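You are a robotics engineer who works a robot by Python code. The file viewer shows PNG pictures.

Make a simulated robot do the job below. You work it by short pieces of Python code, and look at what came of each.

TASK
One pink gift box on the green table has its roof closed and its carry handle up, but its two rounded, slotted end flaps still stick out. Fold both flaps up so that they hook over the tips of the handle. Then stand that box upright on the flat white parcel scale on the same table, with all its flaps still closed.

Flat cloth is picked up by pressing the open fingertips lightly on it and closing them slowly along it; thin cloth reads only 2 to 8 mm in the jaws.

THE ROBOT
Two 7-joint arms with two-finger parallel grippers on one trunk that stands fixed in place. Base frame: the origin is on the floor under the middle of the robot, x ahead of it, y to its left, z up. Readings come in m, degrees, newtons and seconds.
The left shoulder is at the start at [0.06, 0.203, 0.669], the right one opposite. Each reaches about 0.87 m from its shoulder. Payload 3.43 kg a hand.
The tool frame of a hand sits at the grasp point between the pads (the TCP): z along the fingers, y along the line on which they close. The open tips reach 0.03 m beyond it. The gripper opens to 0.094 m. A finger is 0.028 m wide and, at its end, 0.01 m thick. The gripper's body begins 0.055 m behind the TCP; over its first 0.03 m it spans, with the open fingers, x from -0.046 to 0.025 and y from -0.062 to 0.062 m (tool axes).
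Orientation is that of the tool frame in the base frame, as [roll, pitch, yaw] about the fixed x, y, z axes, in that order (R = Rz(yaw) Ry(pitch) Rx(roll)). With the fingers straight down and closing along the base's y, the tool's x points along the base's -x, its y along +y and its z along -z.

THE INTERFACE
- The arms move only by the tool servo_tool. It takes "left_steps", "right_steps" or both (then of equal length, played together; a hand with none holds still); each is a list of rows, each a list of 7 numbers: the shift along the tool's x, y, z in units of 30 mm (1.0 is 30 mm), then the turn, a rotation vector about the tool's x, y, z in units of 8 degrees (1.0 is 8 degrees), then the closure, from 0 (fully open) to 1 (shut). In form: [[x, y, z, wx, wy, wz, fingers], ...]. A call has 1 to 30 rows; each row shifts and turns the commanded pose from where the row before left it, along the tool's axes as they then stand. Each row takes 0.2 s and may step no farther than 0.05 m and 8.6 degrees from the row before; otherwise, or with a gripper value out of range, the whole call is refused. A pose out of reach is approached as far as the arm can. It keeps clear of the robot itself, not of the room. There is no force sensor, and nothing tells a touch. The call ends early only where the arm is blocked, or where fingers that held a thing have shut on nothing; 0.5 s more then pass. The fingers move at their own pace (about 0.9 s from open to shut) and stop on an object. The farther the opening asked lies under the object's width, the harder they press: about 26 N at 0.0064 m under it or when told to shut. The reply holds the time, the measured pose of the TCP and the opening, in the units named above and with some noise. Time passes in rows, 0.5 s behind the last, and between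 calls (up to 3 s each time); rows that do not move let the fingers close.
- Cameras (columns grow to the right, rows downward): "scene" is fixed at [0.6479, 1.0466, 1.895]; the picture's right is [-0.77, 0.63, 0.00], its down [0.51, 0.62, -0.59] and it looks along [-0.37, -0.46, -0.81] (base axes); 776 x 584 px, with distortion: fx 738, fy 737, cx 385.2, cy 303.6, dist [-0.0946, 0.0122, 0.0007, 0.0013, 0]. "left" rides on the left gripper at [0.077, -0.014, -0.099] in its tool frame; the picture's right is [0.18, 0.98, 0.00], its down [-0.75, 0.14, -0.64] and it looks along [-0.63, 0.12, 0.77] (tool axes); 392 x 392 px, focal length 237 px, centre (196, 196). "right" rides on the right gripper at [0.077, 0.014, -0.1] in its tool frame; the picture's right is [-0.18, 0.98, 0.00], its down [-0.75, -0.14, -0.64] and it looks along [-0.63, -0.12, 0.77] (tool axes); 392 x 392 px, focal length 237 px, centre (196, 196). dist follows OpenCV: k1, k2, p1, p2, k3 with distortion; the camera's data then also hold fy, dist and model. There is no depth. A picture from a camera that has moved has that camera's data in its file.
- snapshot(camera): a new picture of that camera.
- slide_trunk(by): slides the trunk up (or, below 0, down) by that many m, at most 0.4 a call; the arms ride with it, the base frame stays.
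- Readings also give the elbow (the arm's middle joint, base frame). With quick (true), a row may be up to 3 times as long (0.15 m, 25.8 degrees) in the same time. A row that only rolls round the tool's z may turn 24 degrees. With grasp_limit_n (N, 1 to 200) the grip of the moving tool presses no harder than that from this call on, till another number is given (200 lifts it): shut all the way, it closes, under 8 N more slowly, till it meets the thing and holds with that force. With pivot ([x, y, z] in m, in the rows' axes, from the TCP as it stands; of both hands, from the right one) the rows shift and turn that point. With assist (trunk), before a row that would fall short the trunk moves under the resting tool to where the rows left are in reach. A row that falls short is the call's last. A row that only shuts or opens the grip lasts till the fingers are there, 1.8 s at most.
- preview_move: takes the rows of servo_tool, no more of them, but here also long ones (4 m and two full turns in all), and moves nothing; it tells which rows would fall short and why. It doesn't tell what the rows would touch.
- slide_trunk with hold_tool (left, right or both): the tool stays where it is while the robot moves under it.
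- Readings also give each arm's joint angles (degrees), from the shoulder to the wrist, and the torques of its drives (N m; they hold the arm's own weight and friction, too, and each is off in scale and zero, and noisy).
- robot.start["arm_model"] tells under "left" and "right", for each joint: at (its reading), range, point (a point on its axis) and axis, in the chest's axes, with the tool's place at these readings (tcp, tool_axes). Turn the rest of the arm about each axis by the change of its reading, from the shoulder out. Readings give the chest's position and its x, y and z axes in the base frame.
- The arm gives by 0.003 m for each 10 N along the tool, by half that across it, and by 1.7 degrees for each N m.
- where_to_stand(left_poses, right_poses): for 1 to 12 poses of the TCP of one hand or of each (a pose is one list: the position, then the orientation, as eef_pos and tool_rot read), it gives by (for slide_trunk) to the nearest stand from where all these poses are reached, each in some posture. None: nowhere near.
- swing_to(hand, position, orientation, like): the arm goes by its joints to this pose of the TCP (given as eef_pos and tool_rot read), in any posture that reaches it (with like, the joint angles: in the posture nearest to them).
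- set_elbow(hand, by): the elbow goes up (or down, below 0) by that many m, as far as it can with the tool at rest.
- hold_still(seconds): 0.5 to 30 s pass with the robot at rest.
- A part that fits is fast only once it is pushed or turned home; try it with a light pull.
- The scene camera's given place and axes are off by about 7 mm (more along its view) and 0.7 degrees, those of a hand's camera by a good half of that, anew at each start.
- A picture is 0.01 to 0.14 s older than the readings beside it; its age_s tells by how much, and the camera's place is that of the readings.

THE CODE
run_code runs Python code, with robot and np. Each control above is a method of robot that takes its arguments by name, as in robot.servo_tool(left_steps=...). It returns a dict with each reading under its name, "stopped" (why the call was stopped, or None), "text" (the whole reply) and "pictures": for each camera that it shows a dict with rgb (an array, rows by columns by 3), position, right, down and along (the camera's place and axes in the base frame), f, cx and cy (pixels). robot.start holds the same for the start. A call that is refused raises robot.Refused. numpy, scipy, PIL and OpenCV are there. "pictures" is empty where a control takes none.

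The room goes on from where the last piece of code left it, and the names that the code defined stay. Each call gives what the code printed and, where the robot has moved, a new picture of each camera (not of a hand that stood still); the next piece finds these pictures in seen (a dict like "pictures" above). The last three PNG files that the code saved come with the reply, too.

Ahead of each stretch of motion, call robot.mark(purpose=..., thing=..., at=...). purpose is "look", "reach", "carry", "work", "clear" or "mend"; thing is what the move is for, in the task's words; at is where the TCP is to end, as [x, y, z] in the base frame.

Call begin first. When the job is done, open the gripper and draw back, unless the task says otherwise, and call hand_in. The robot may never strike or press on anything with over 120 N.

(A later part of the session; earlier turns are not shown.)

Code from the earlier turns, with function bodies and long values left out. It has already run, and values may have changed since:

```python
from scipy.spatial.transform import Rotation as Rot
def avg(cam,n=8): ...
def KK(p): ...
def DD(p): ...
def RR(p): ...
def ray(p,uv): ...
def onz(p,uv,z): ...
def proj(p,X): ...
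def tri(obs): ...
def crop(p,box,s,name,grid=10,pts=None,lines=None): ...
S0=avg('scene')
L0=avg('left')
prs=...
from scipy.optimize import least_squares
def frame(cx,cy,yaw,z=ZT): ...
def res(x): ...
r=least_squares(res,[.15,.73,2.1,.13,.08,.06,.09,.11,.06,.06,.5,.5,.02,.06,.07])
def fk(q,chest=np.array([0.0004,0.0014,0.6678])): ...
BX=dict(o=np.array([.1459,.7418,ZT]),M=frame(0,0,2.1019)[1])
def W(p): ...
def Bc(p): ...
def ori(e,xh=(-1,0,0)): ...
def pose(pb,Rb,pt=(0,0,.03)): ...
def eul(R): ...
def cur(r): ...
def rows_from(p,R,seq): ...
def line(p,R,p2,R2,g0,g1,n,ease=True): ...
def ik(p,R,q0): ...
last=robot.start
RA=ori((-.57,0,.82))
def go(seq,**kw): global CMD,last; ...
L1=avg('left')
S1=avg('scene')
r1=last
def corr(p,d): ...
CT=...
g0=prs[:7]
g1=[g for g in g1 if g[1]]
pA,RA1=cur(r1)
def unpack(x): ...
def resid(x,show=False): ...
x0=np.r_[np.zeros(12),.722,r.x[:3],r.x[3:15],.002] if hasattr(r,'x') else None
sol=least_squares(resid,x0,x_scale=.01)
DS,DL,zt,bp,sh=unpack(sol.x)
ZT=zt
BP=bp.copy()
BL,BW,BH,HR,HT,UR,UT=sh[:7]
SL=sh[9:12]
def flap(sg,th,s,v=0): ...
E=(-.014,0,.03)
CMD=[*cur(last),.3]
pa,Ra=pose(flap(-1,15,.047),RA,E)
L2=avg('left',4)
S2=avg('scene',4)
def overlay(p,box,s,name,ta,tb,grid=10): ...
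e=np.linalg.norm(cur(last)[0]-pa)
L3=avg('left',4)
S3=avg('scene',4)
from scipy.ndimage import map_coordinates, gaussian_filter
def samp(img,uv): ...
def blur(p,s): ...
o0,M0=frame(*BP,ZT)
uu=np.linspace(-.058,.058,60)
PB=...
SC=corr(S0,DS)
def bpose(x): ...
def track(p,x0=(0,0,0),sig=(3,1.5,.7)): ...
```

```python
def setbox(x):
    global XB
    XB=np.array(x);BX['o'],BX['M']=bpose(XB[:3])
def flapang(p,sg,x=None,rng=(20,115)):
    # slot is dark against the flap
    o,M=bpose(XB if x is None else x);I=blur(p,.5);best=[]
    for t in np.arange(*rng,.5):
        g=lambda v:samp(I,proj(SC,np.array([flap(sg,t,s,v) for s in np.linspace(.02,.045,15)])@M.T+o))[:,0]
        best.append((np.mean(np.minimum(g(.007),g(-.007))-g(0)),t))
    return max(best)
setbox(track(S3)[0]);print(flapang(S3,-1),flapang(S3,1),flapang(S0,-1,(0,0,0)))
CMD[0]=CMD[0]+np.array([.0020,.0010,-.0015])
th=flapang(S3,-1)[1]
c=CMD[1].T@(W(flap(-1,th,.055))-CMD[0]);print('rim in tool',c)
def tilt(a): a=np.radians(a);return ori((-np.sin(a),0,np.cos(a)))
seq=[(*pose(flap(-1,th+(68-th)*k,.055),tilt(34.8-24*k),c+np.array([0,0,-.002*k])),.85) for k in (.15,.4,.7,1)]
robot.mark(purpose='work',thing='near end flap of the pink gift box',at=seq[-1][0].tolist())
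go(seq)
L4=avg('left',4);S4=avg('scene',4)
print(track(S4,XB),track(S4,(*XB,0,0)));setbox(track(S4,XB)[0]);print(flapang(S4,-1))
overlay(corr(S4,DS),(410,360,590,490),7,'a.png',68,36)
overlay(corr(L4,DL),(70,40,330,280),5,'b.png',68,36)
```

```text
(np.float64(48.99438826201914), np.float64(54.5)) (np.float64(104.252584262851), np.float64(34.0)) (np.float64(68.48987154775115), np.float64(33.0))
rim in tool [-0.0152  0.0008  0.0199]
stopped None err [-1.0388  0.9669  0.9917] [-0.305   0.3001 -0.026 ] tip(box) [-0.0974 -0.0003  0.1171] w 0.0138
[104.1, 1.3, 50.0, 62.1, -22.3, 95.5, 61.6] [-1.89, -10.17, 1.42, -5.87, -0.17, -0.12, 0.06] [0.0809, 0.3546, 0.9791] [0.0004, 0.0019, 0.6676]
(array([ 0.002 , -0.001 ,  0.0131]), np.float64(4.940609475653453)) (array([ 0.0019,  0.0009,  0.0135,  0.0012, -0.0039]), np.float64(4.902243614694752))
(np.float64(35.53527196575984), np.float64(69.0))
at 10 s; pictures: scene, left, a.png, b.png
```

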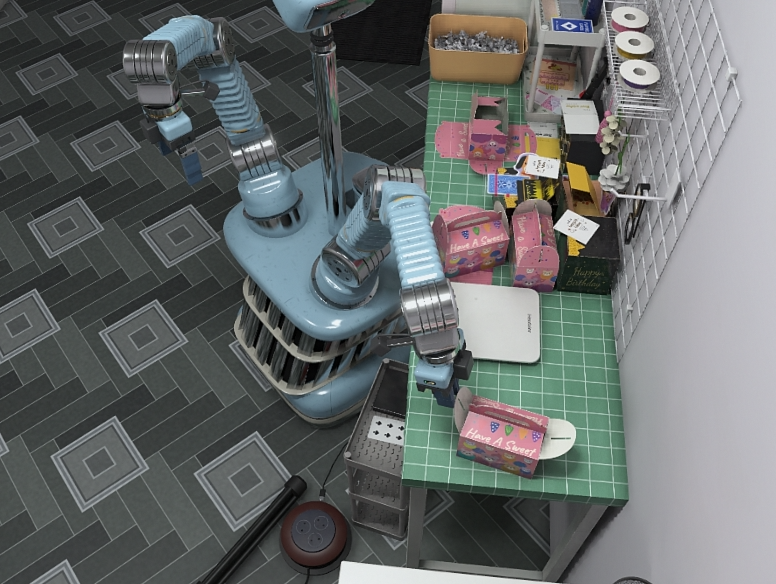

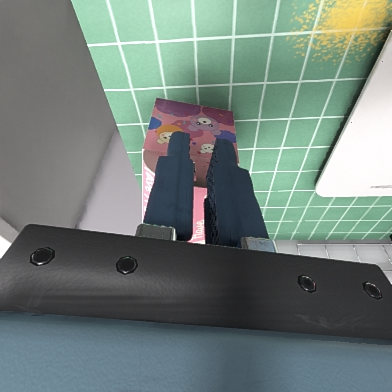

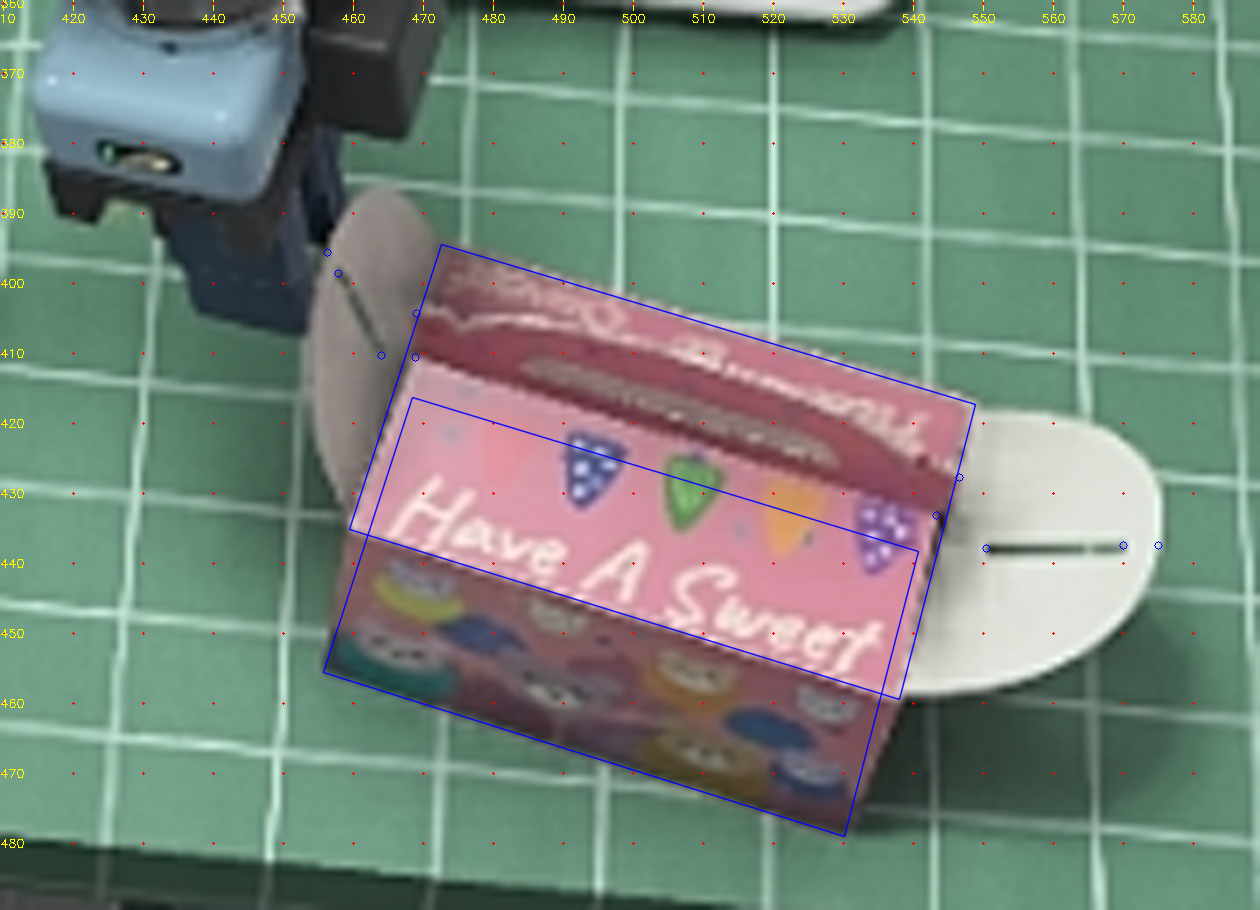

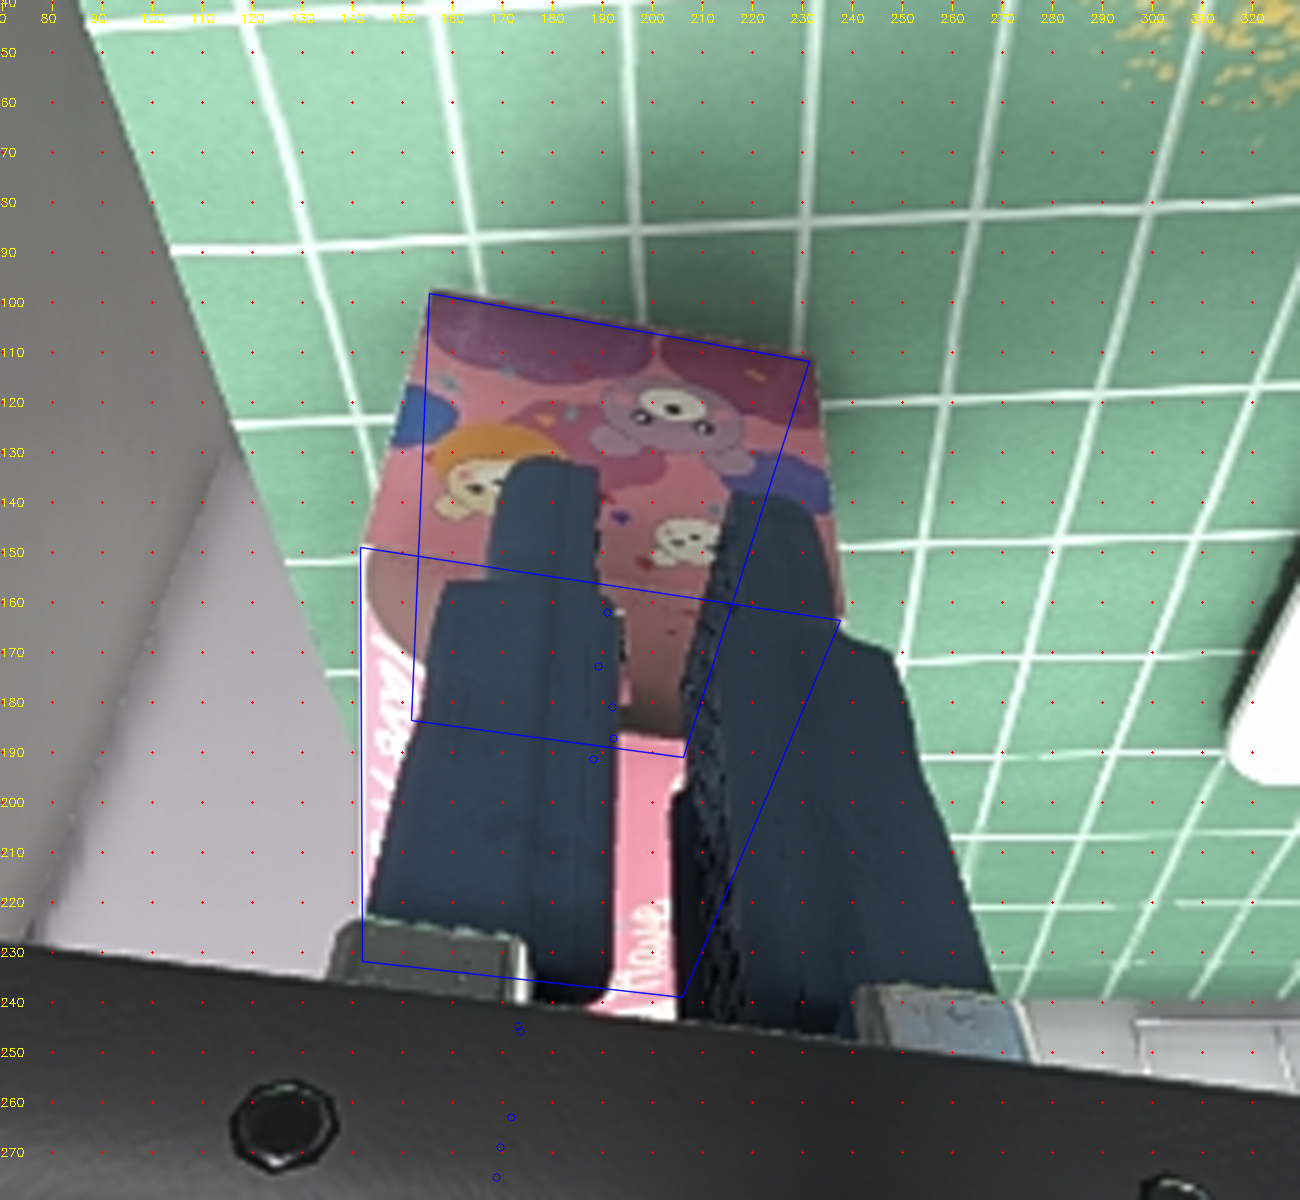

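```python
eb=Bc(CMD[0]+CMD[1]@E);print(eb,np.hypot(eb[0]+BL/2,eb[2]-BH),np.degrees(np.arctan2(eb[2]-BH,-eb[0]-BL/2)))
s_=np.hypot(eb[0]+BL/2,eb[2]-BH);t_=np.degrees(np.arctan2(eb[2]-BH,-eb[0]-BL/2))
seq=[(*pose(flap(-1,t_+(93-t_)*k,s_-.0015*k),tilt(10.8-4*k),E),.85) for k in (.12,.33,.57,.81,1)]
print(robot.preview_move(left_steps=rows_from(CMD[0],CMD[1],seq))['text'])
robot.mark(purpose='work',thing='near end flap of the pink gift box',at=seq[-1][0].tolist())
go(seq)
L5=avg('left',4);S5=avg('scene',4)
print(track(S5,XB));setbox(track(S5,XB)[0])
overlay(corr(S5,DS),(410,360,590,490),7,'a.png',93,36)
overlay(corr(L5,DL),(70,40,330,280),5,'b.png',93,36)
crop(S5,(440,375,510,445),16,'c.png',grid=0)
```

```text
[-0.0851  0.      0.1187] 0.043590010110774215 63.13980207265263
every row is in reach
stopped None err [-1.3755 -0.8903  1.2605] [-0.2278 -0.1996 -0.2299] tip(box) [-0.077   0.0018  0.1215] w 0.0138
[101.5, 7.7, 50.4, 52.9, -25.0, 101.8, 60.5] [-1.17, -12.33, 1.28, -5.09, -0.05, -0.21, 0.0] [0.0727, 0.3863, 0.9594] [0.0008, 0.0009, 0.6661]
(array([ 0.0035, -0.0009,  0.0123]), np.float64(23.23740490466414))
at 11 s; pictures: scene, left, a.png, b.png, c.png
```

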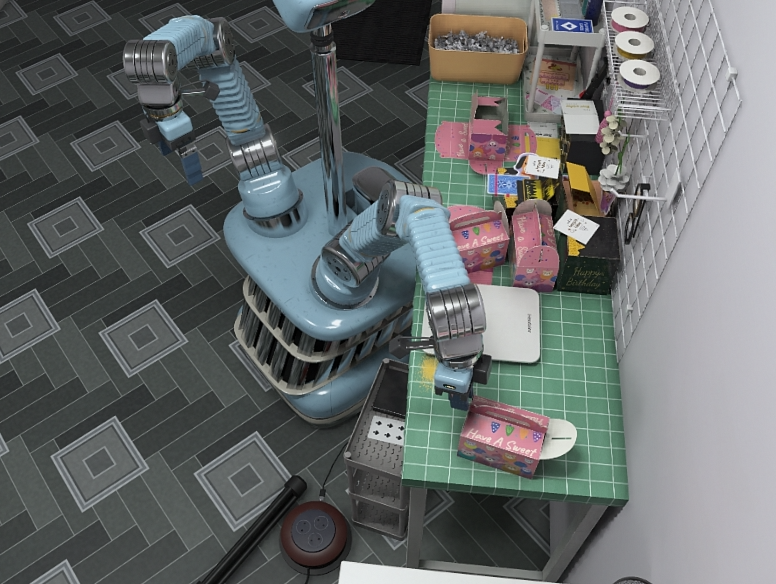

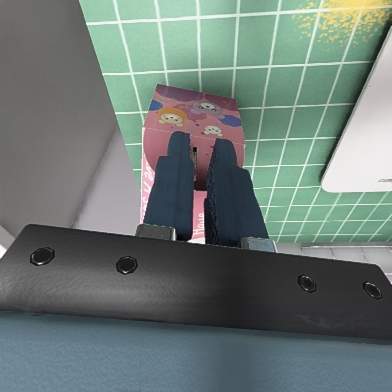

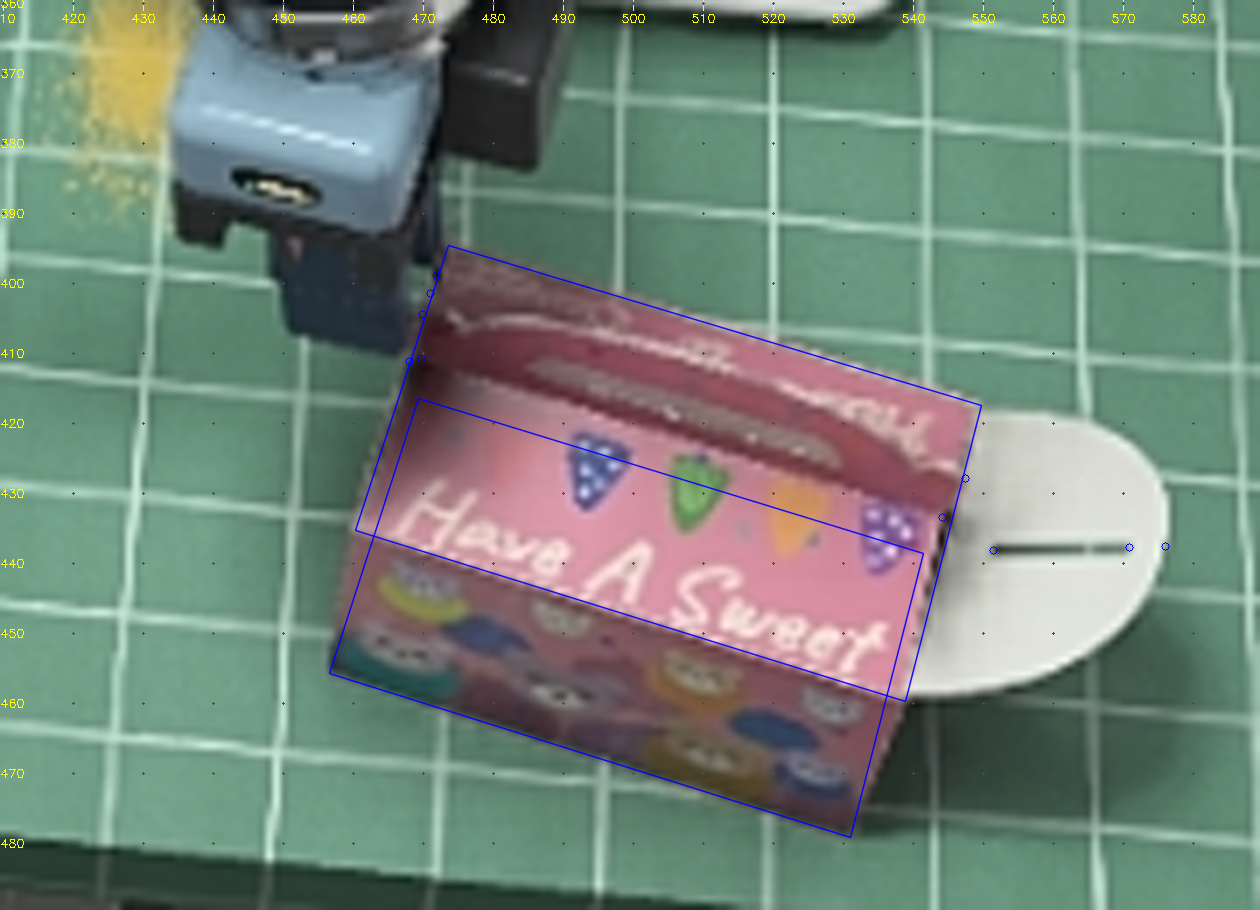

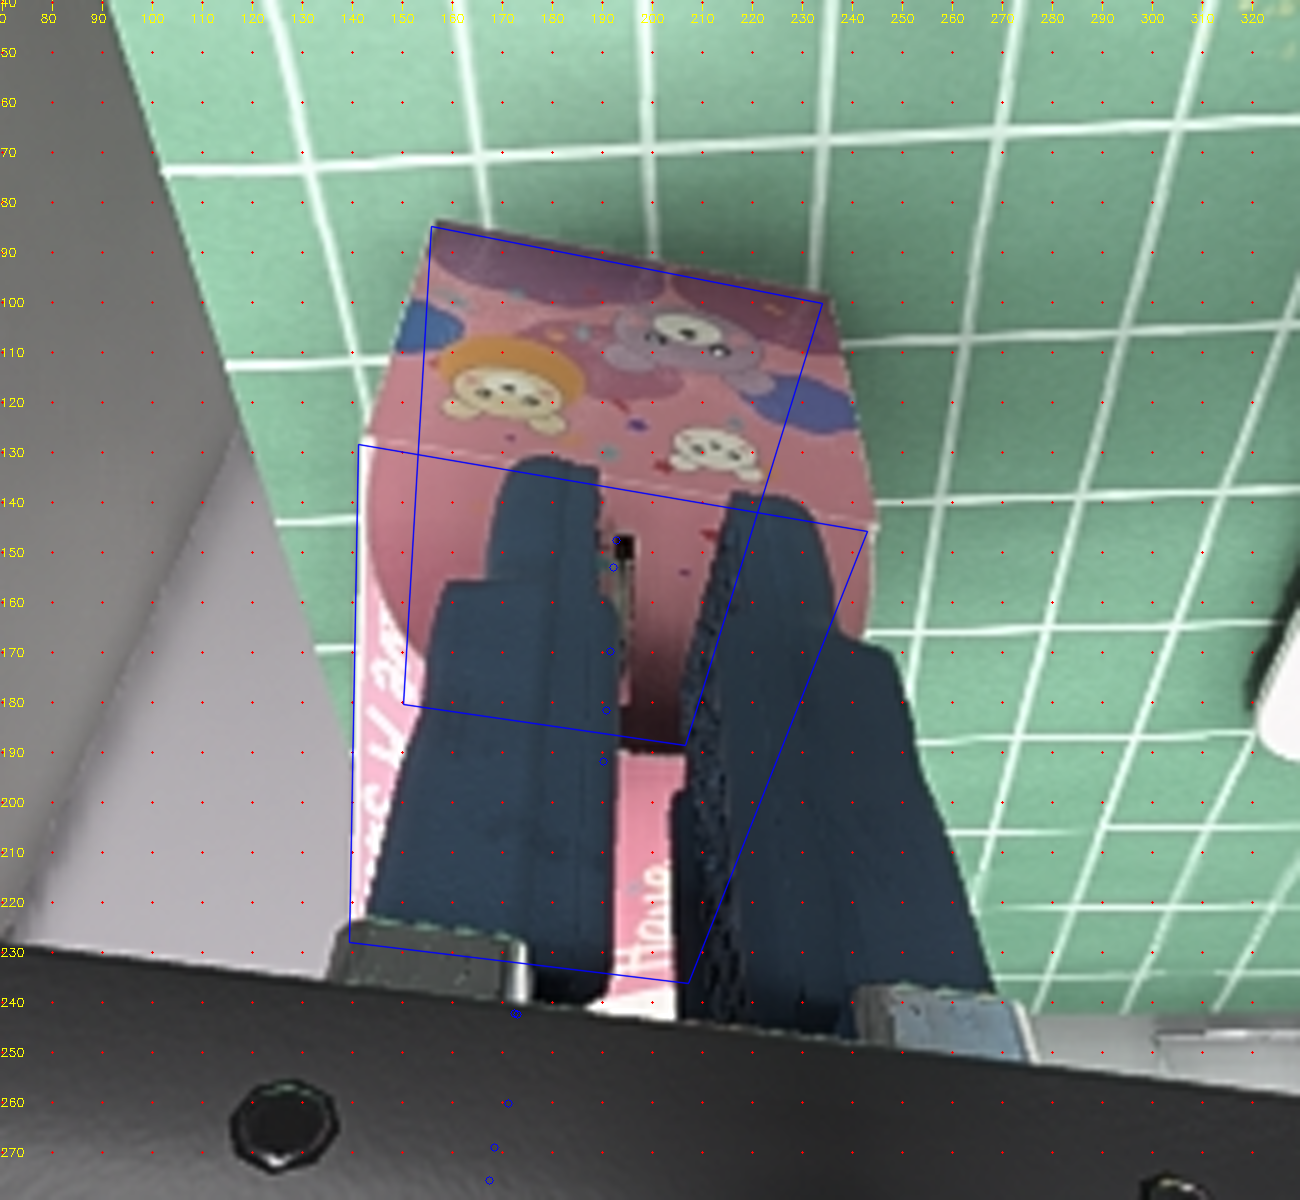

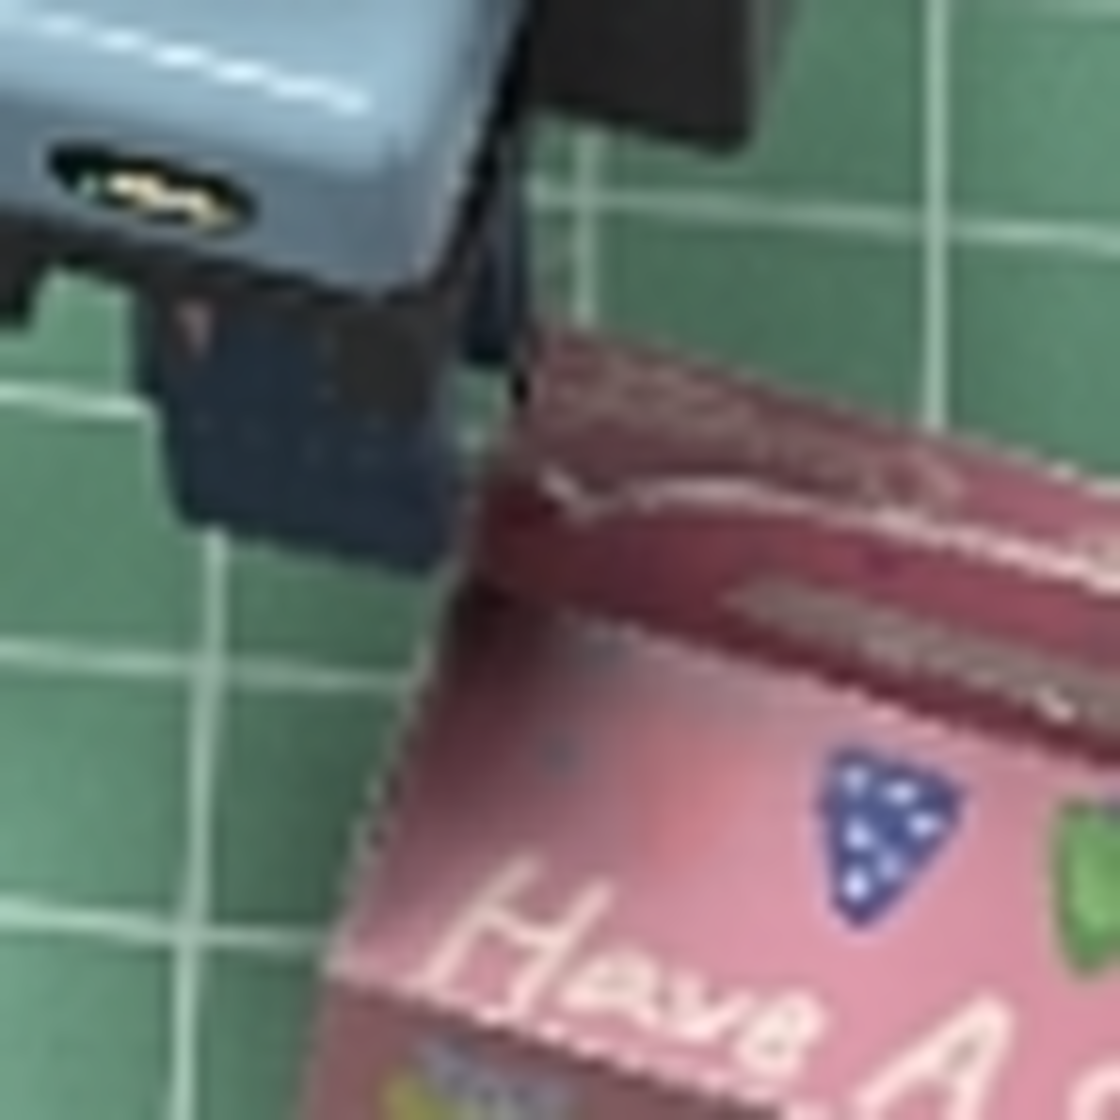

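```python
crop(S0,(500,195,570,295),12,'a.png')
crop(S0,(425,195,515,285),13,'b.png')
crop(L5,(170,135,220,195),18,'c.png',grid=0)
def onv(p,uv,v=0,x=None):
    o,M=bpose(XB if x is None else x);c,d=ray(p,uv);c=(c-o)@M;d=d@M;return c+d*(v-c[1])/d[1]
for uv in [(470,404),(474,404),(476,406.8),(480,405),(485,404.6),(495,406.3),(509,409.7)]: print(uv,onv(SC,uv))
```

```text
(470, 404) [-0.0638  0.      0.1178]
(474, 404) [-0.0575  0.      0.1216]
(476, 406.8) [-0.0534  0.      0.1146]
(480, 405) [-0.0477  0.      0.1243]
(485, 404.6) [-0.0401  0.      0.1303]
(495, 406.3) [-0.0242  0.      0.1344]
(509, 409.7) [-0.0017  0.      0.137 ]
at 11 s; pictures: a.png, b.png, c.png
```

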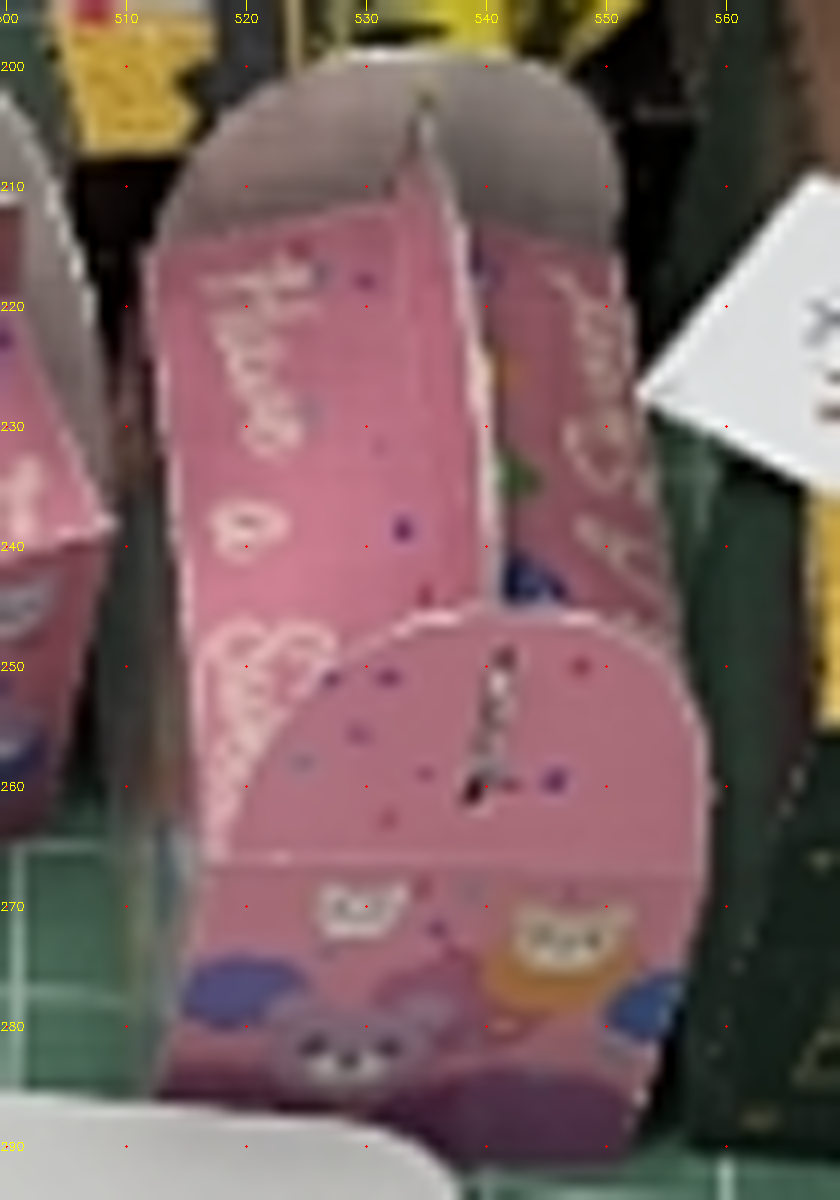

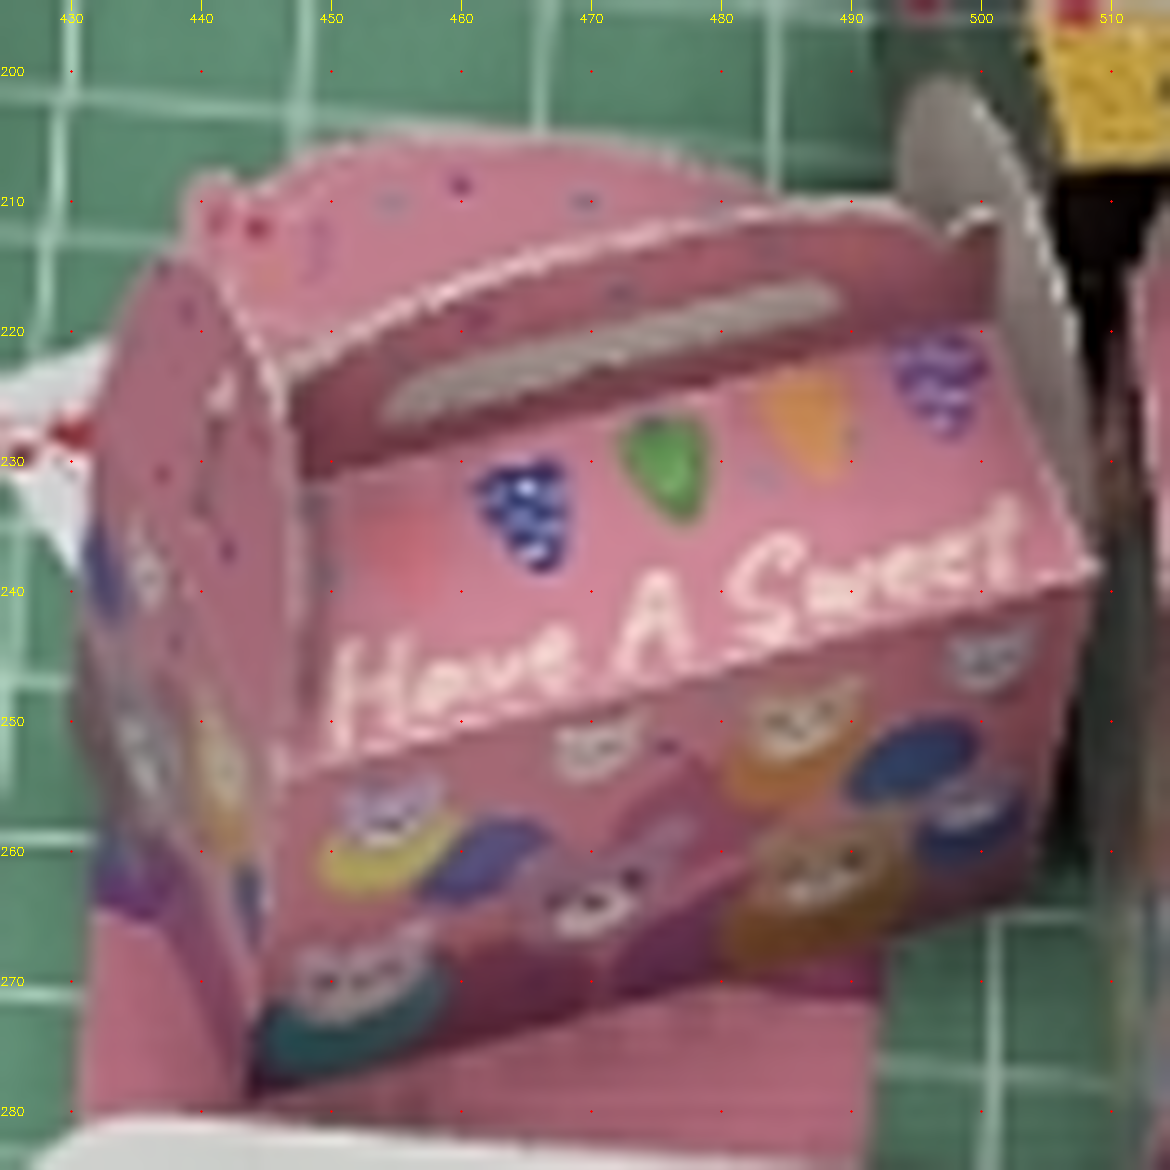

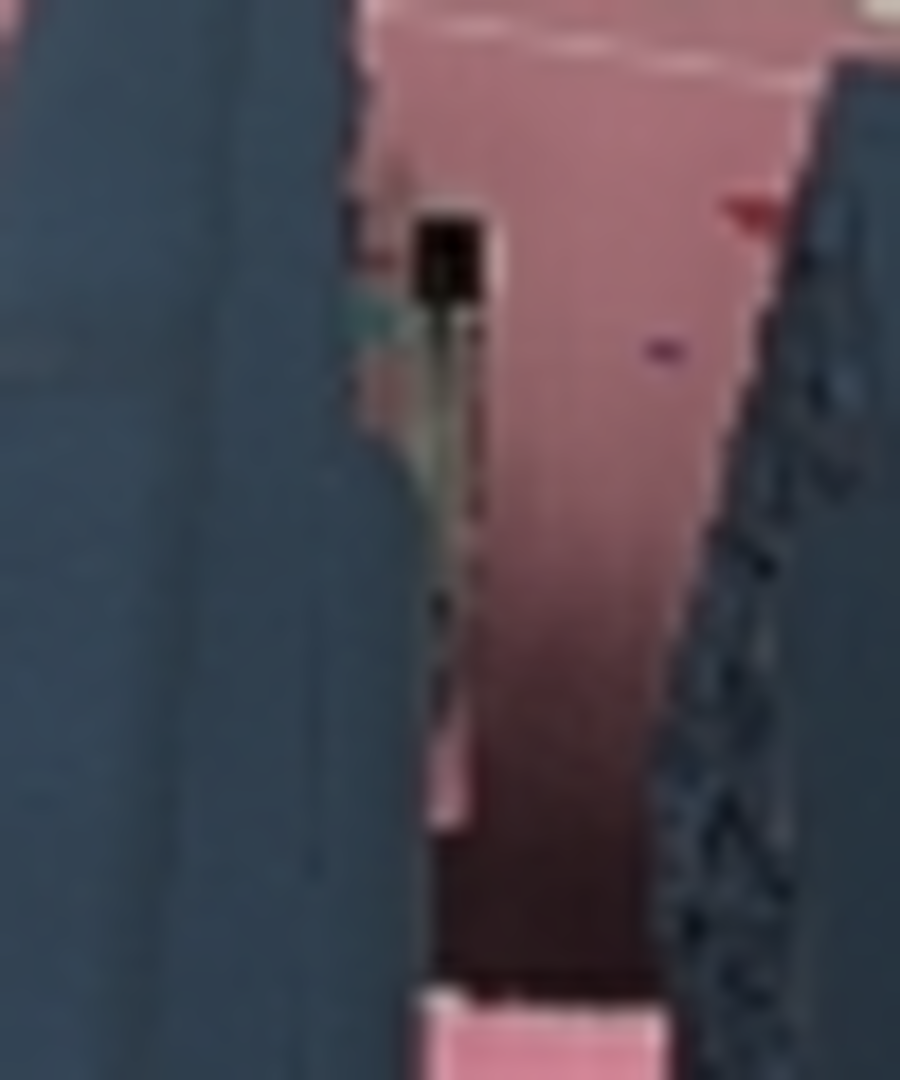

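```python
eb=Bc(CMD[0]+CMD[1]@E)
s_=np.hypot(eb[0]+BL/2,eb[2]-BH);t_=np.degrees(np.arctan2(eb[2]-BH,-eb[0]-BL/2));print(eb,s_,t_)
seq=[(*pose(flap(-1,t_+(103-t_)*k,s_-.0025*k,eb[1]),tilt(6.8),E),.85) for k in (.2,.5,.8,1)]
robot.mark(purpose='work',thing='near end flap of the pink gift box',at=seq[-1][0].tolist())
go(seq)
L6=avg('left',4);S6=avg('scene',4)
print(track(S6,XB),track(S6,(*XB,0)));setbox(track(S6,XB)[0])
overlay(corr(S6,DS),(410,360,590,490),7,'a.png',100,36)
crop(L6,(135,100,255,210),10,'b.png',grid=10)
crop(S6,(440,375,510,445),16,'c.png',grid=0)
```

```text
[-0.0646 -0.0002  0.1219] 0.04203913609056336 91.03122707699023
stopped None err [-1.7086 -0.6197  2.6671] [-0.2335 -0.1995 -0.2773] tip(box) [-0.0699  0.0017  0.1194] w 0.0139
[101.2, 8.8, 50.0, 51.7, -25.7, 101.9, 59.8] [-1.06, -12.62, 1.48, -5.04, -0.09, -0.24, 0.03] [0.0726, 0.3932, 0.9568] [0.0008, 0.0008, 0.6661]
(array([ 0.0078, -0.0009,  0.0159]), np.float64(28.706441212880378)) (array([ 0.0078, -0.0009,  0.0158, -0.0001]), np.float64(28.707714752251853))
at 12 s; pictures: scene, left, a.png, b.png, c.png
```

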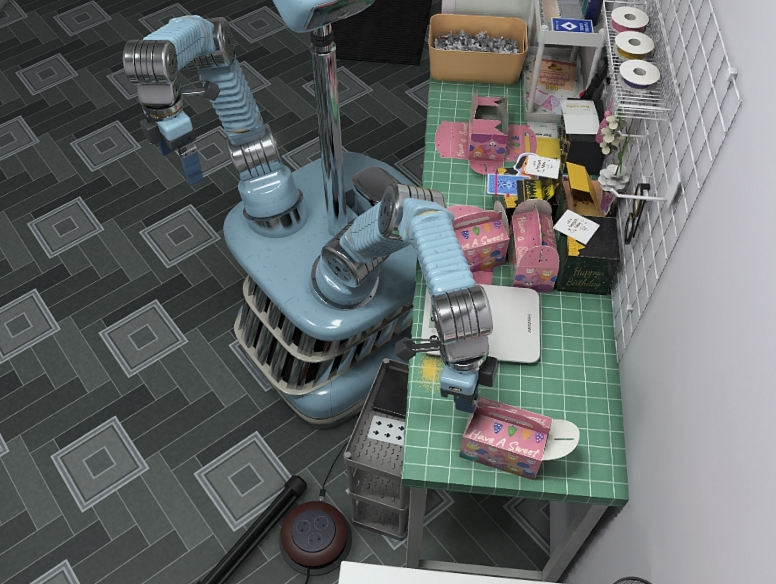

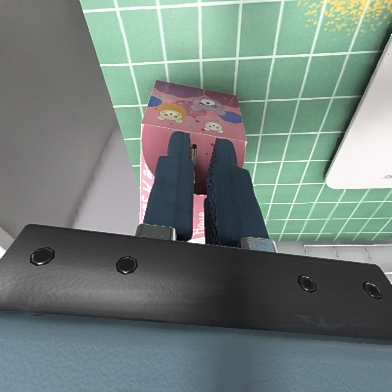

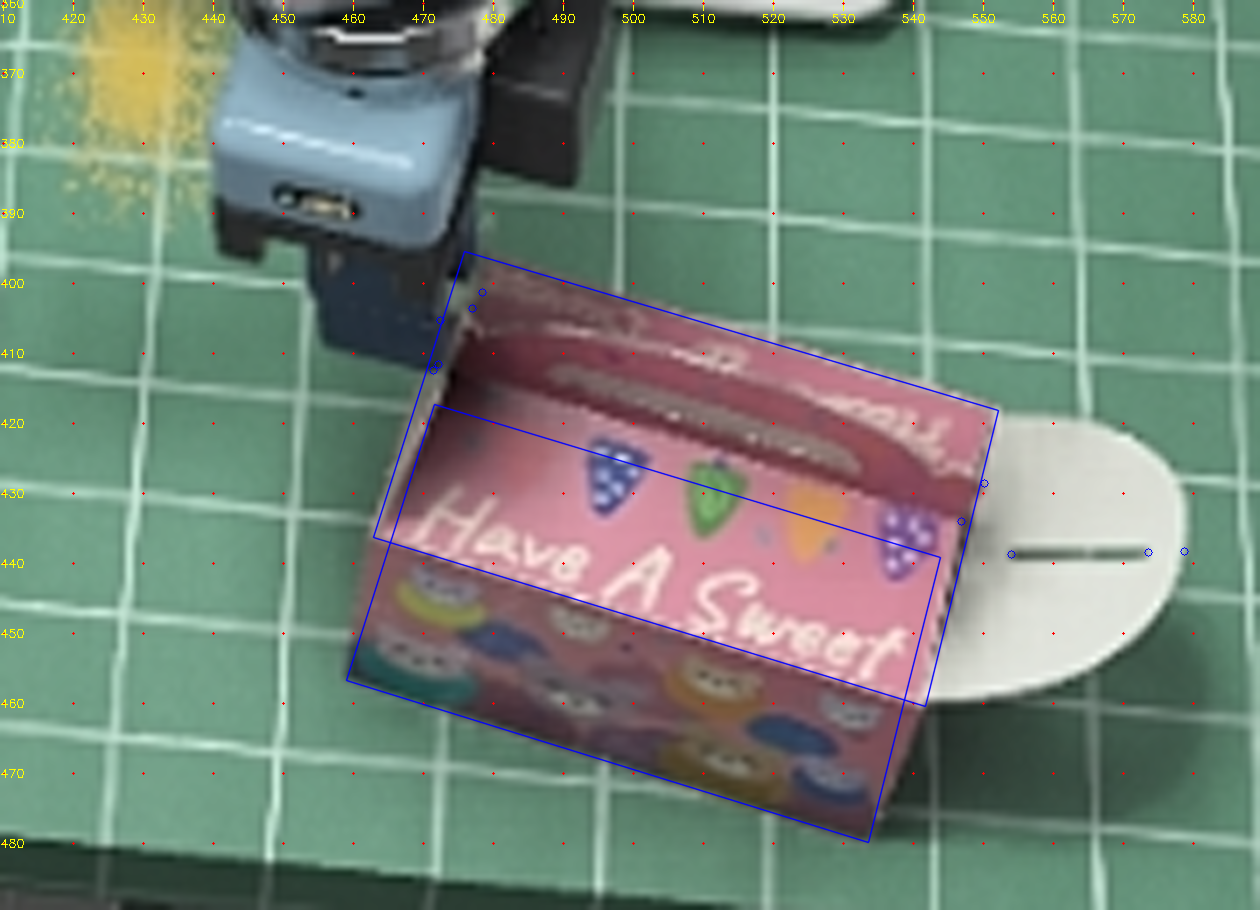

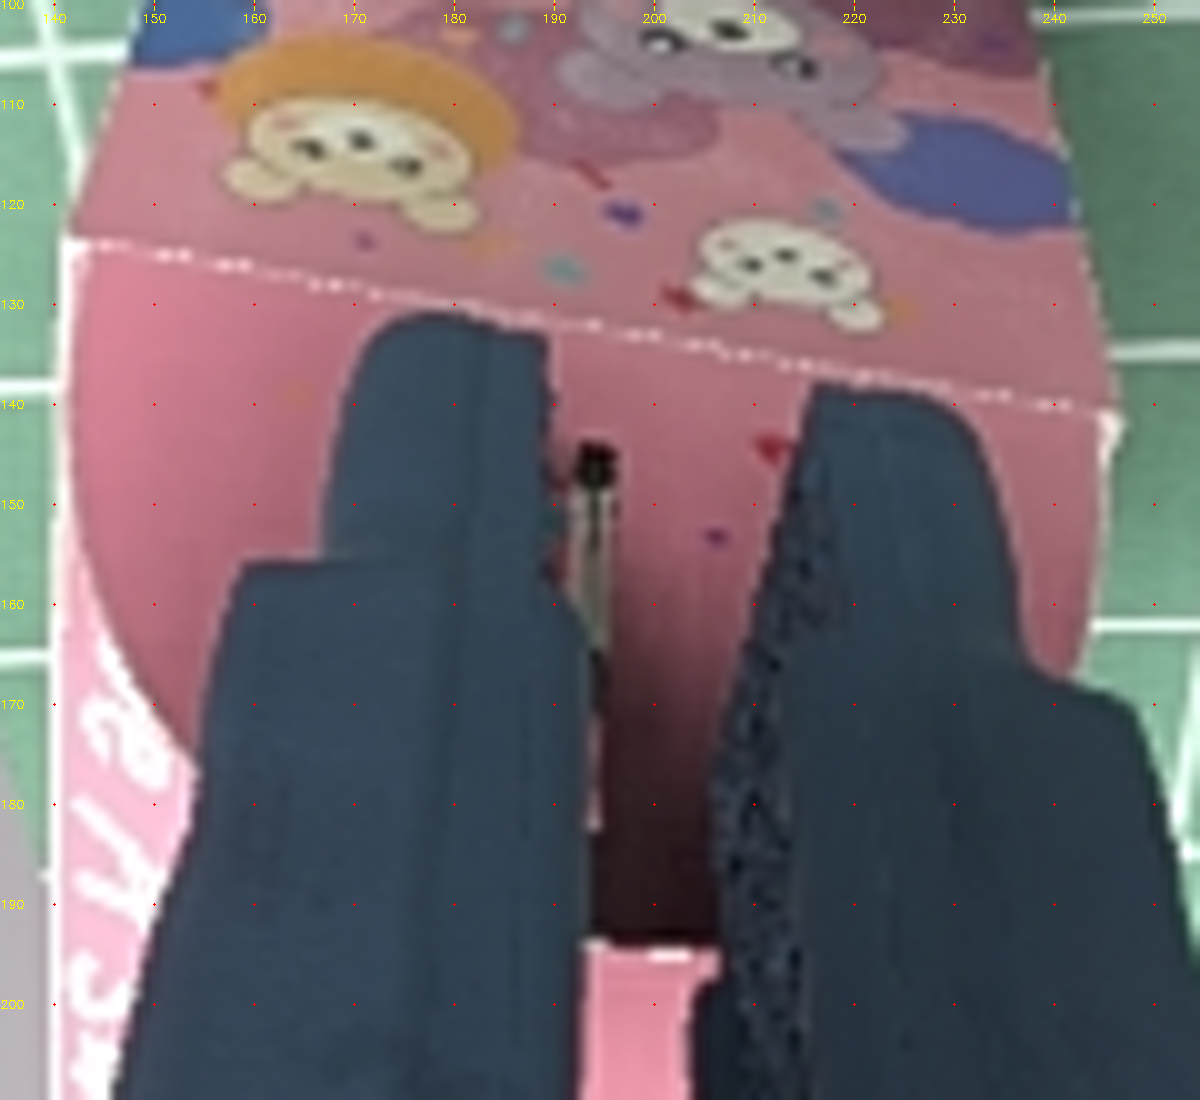

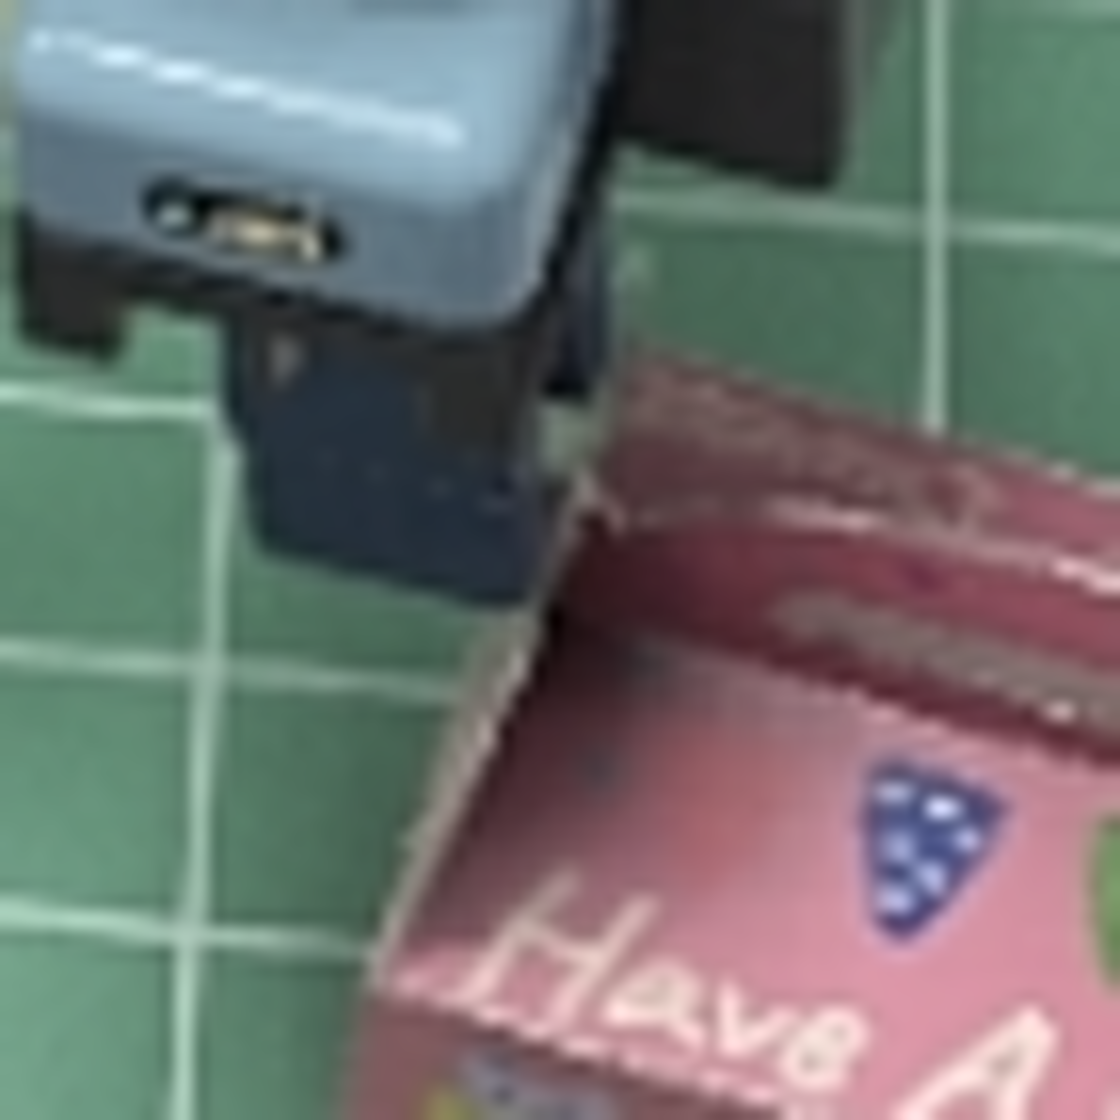

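```python
def rim(sg,th,n=2.0,N=41):
    a=np.linspace(0,np.pi,N);return np.array([flap(sg,th,SL[2]*abs(np.sin(t))**(2/n),BW/2*np.sign(np.cos(t))*abs(np.cos(t))**(2/n)) for t in a])
crop(SC,(425,370,590,490),7,'a.png',grid=0,lines=[proj(SC,rim(sg,t,2.15)@M0.T+o0) for sg,t in((-1,32.3),(1,35.8))])
crop(S6,(445,380,500,445),20,'b.png',grid=0,pts=np.vstack([proj(SC,W(rim(-1,t,2.15,25))) for t in (94,98,102)]))
def fe(x):
    o,M=frame(*x[:3],ZT+x[5])
    P=[(-BL/2,-BW/2,0),(-BL/2,-BW/2,BH),(BL/2,-BW/2,BH),(BL/2,-BW/2,0),(UR,0,HR),flap(-1,x[3],SL[1]),flap(-1,x[3],SL[0])]
    uv=[(443.5,279),(446,254.5),(508.8,238.5),(503.3,263.7),(501,219),(442.5,223),(439.7,233.8)]
    return np.r_[(proj(SC,np.array(P)@M.T+o)-uv).ravel(),x[4],x[5]/.002]
e1=least_squares(fe,[-.07,.42,2.7,100,0,0]);print(e1.x,e1.fun)
o,M=frame(*e1.x[:3],ZT+e1.x[5])
crop(S0,(425,195,515,285),14,'c.png',grid=0,pts=np.vstack([proj(SC,rim(sg,t,2.15,21)@M.T+o) for sg in(-1,1) for t in (96,102)]))
def fe2(x):
    o,M=frame(*x[:3],ZT)
    P=[(-BL/2,-BW/2,0),(-BL/2,-BW/2,BH),(-BL/2,BW/2,BH),(BL/2,BW/2,BH),(BL/2,-BW/2,BH),flap(-1,x[3],SL[2]),flap(-1,x[3],SL[1]),flap(-1,x[3],SL[0]),flap(1,x[4],SL[2]),flap(1,x[4],SL[1])]
    uv=[(551.5,291.5),(558,267.3),(516.6,266),(511.5,215.5),(551,216.3),(542.2,245.2),(541.6,248.5),(538.7,261.6),(535.5,198.5),(535,201.7)]
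    return (proj(SC,np.array(P)@M.T+o)-uv).ravel()
e2=least_squares(fe2,[-.15,.5,3.9,100,100]);print(e2.x,e2.fun)
```

```text
[-0.0854  0.394   2.7654 94.8464  0.     -0.    ] [ 0.1308  0.2631  0.0897 -0.6458 -0.0377 -0.0269  0.4065  0.3957 -0.6454
  0.0305 -0.1494 -0.715   0.2217  0.7453  0.     -0.0047]
[-0.167   0.4903  4.0095 96.0712 96.2093] [-0.4102  0.4239  0.4616 -0.4631  0.1616  0.0895 -0.137  -0.0562 -0.118
 -0.1063 -0.052  -0.058  -0.1769  0.0722 -0.0676  0.1524  0.2851  0.1817
  0.0367 -0.255 ]
at 12 s; pictures: a.png, b.png, c.png
```

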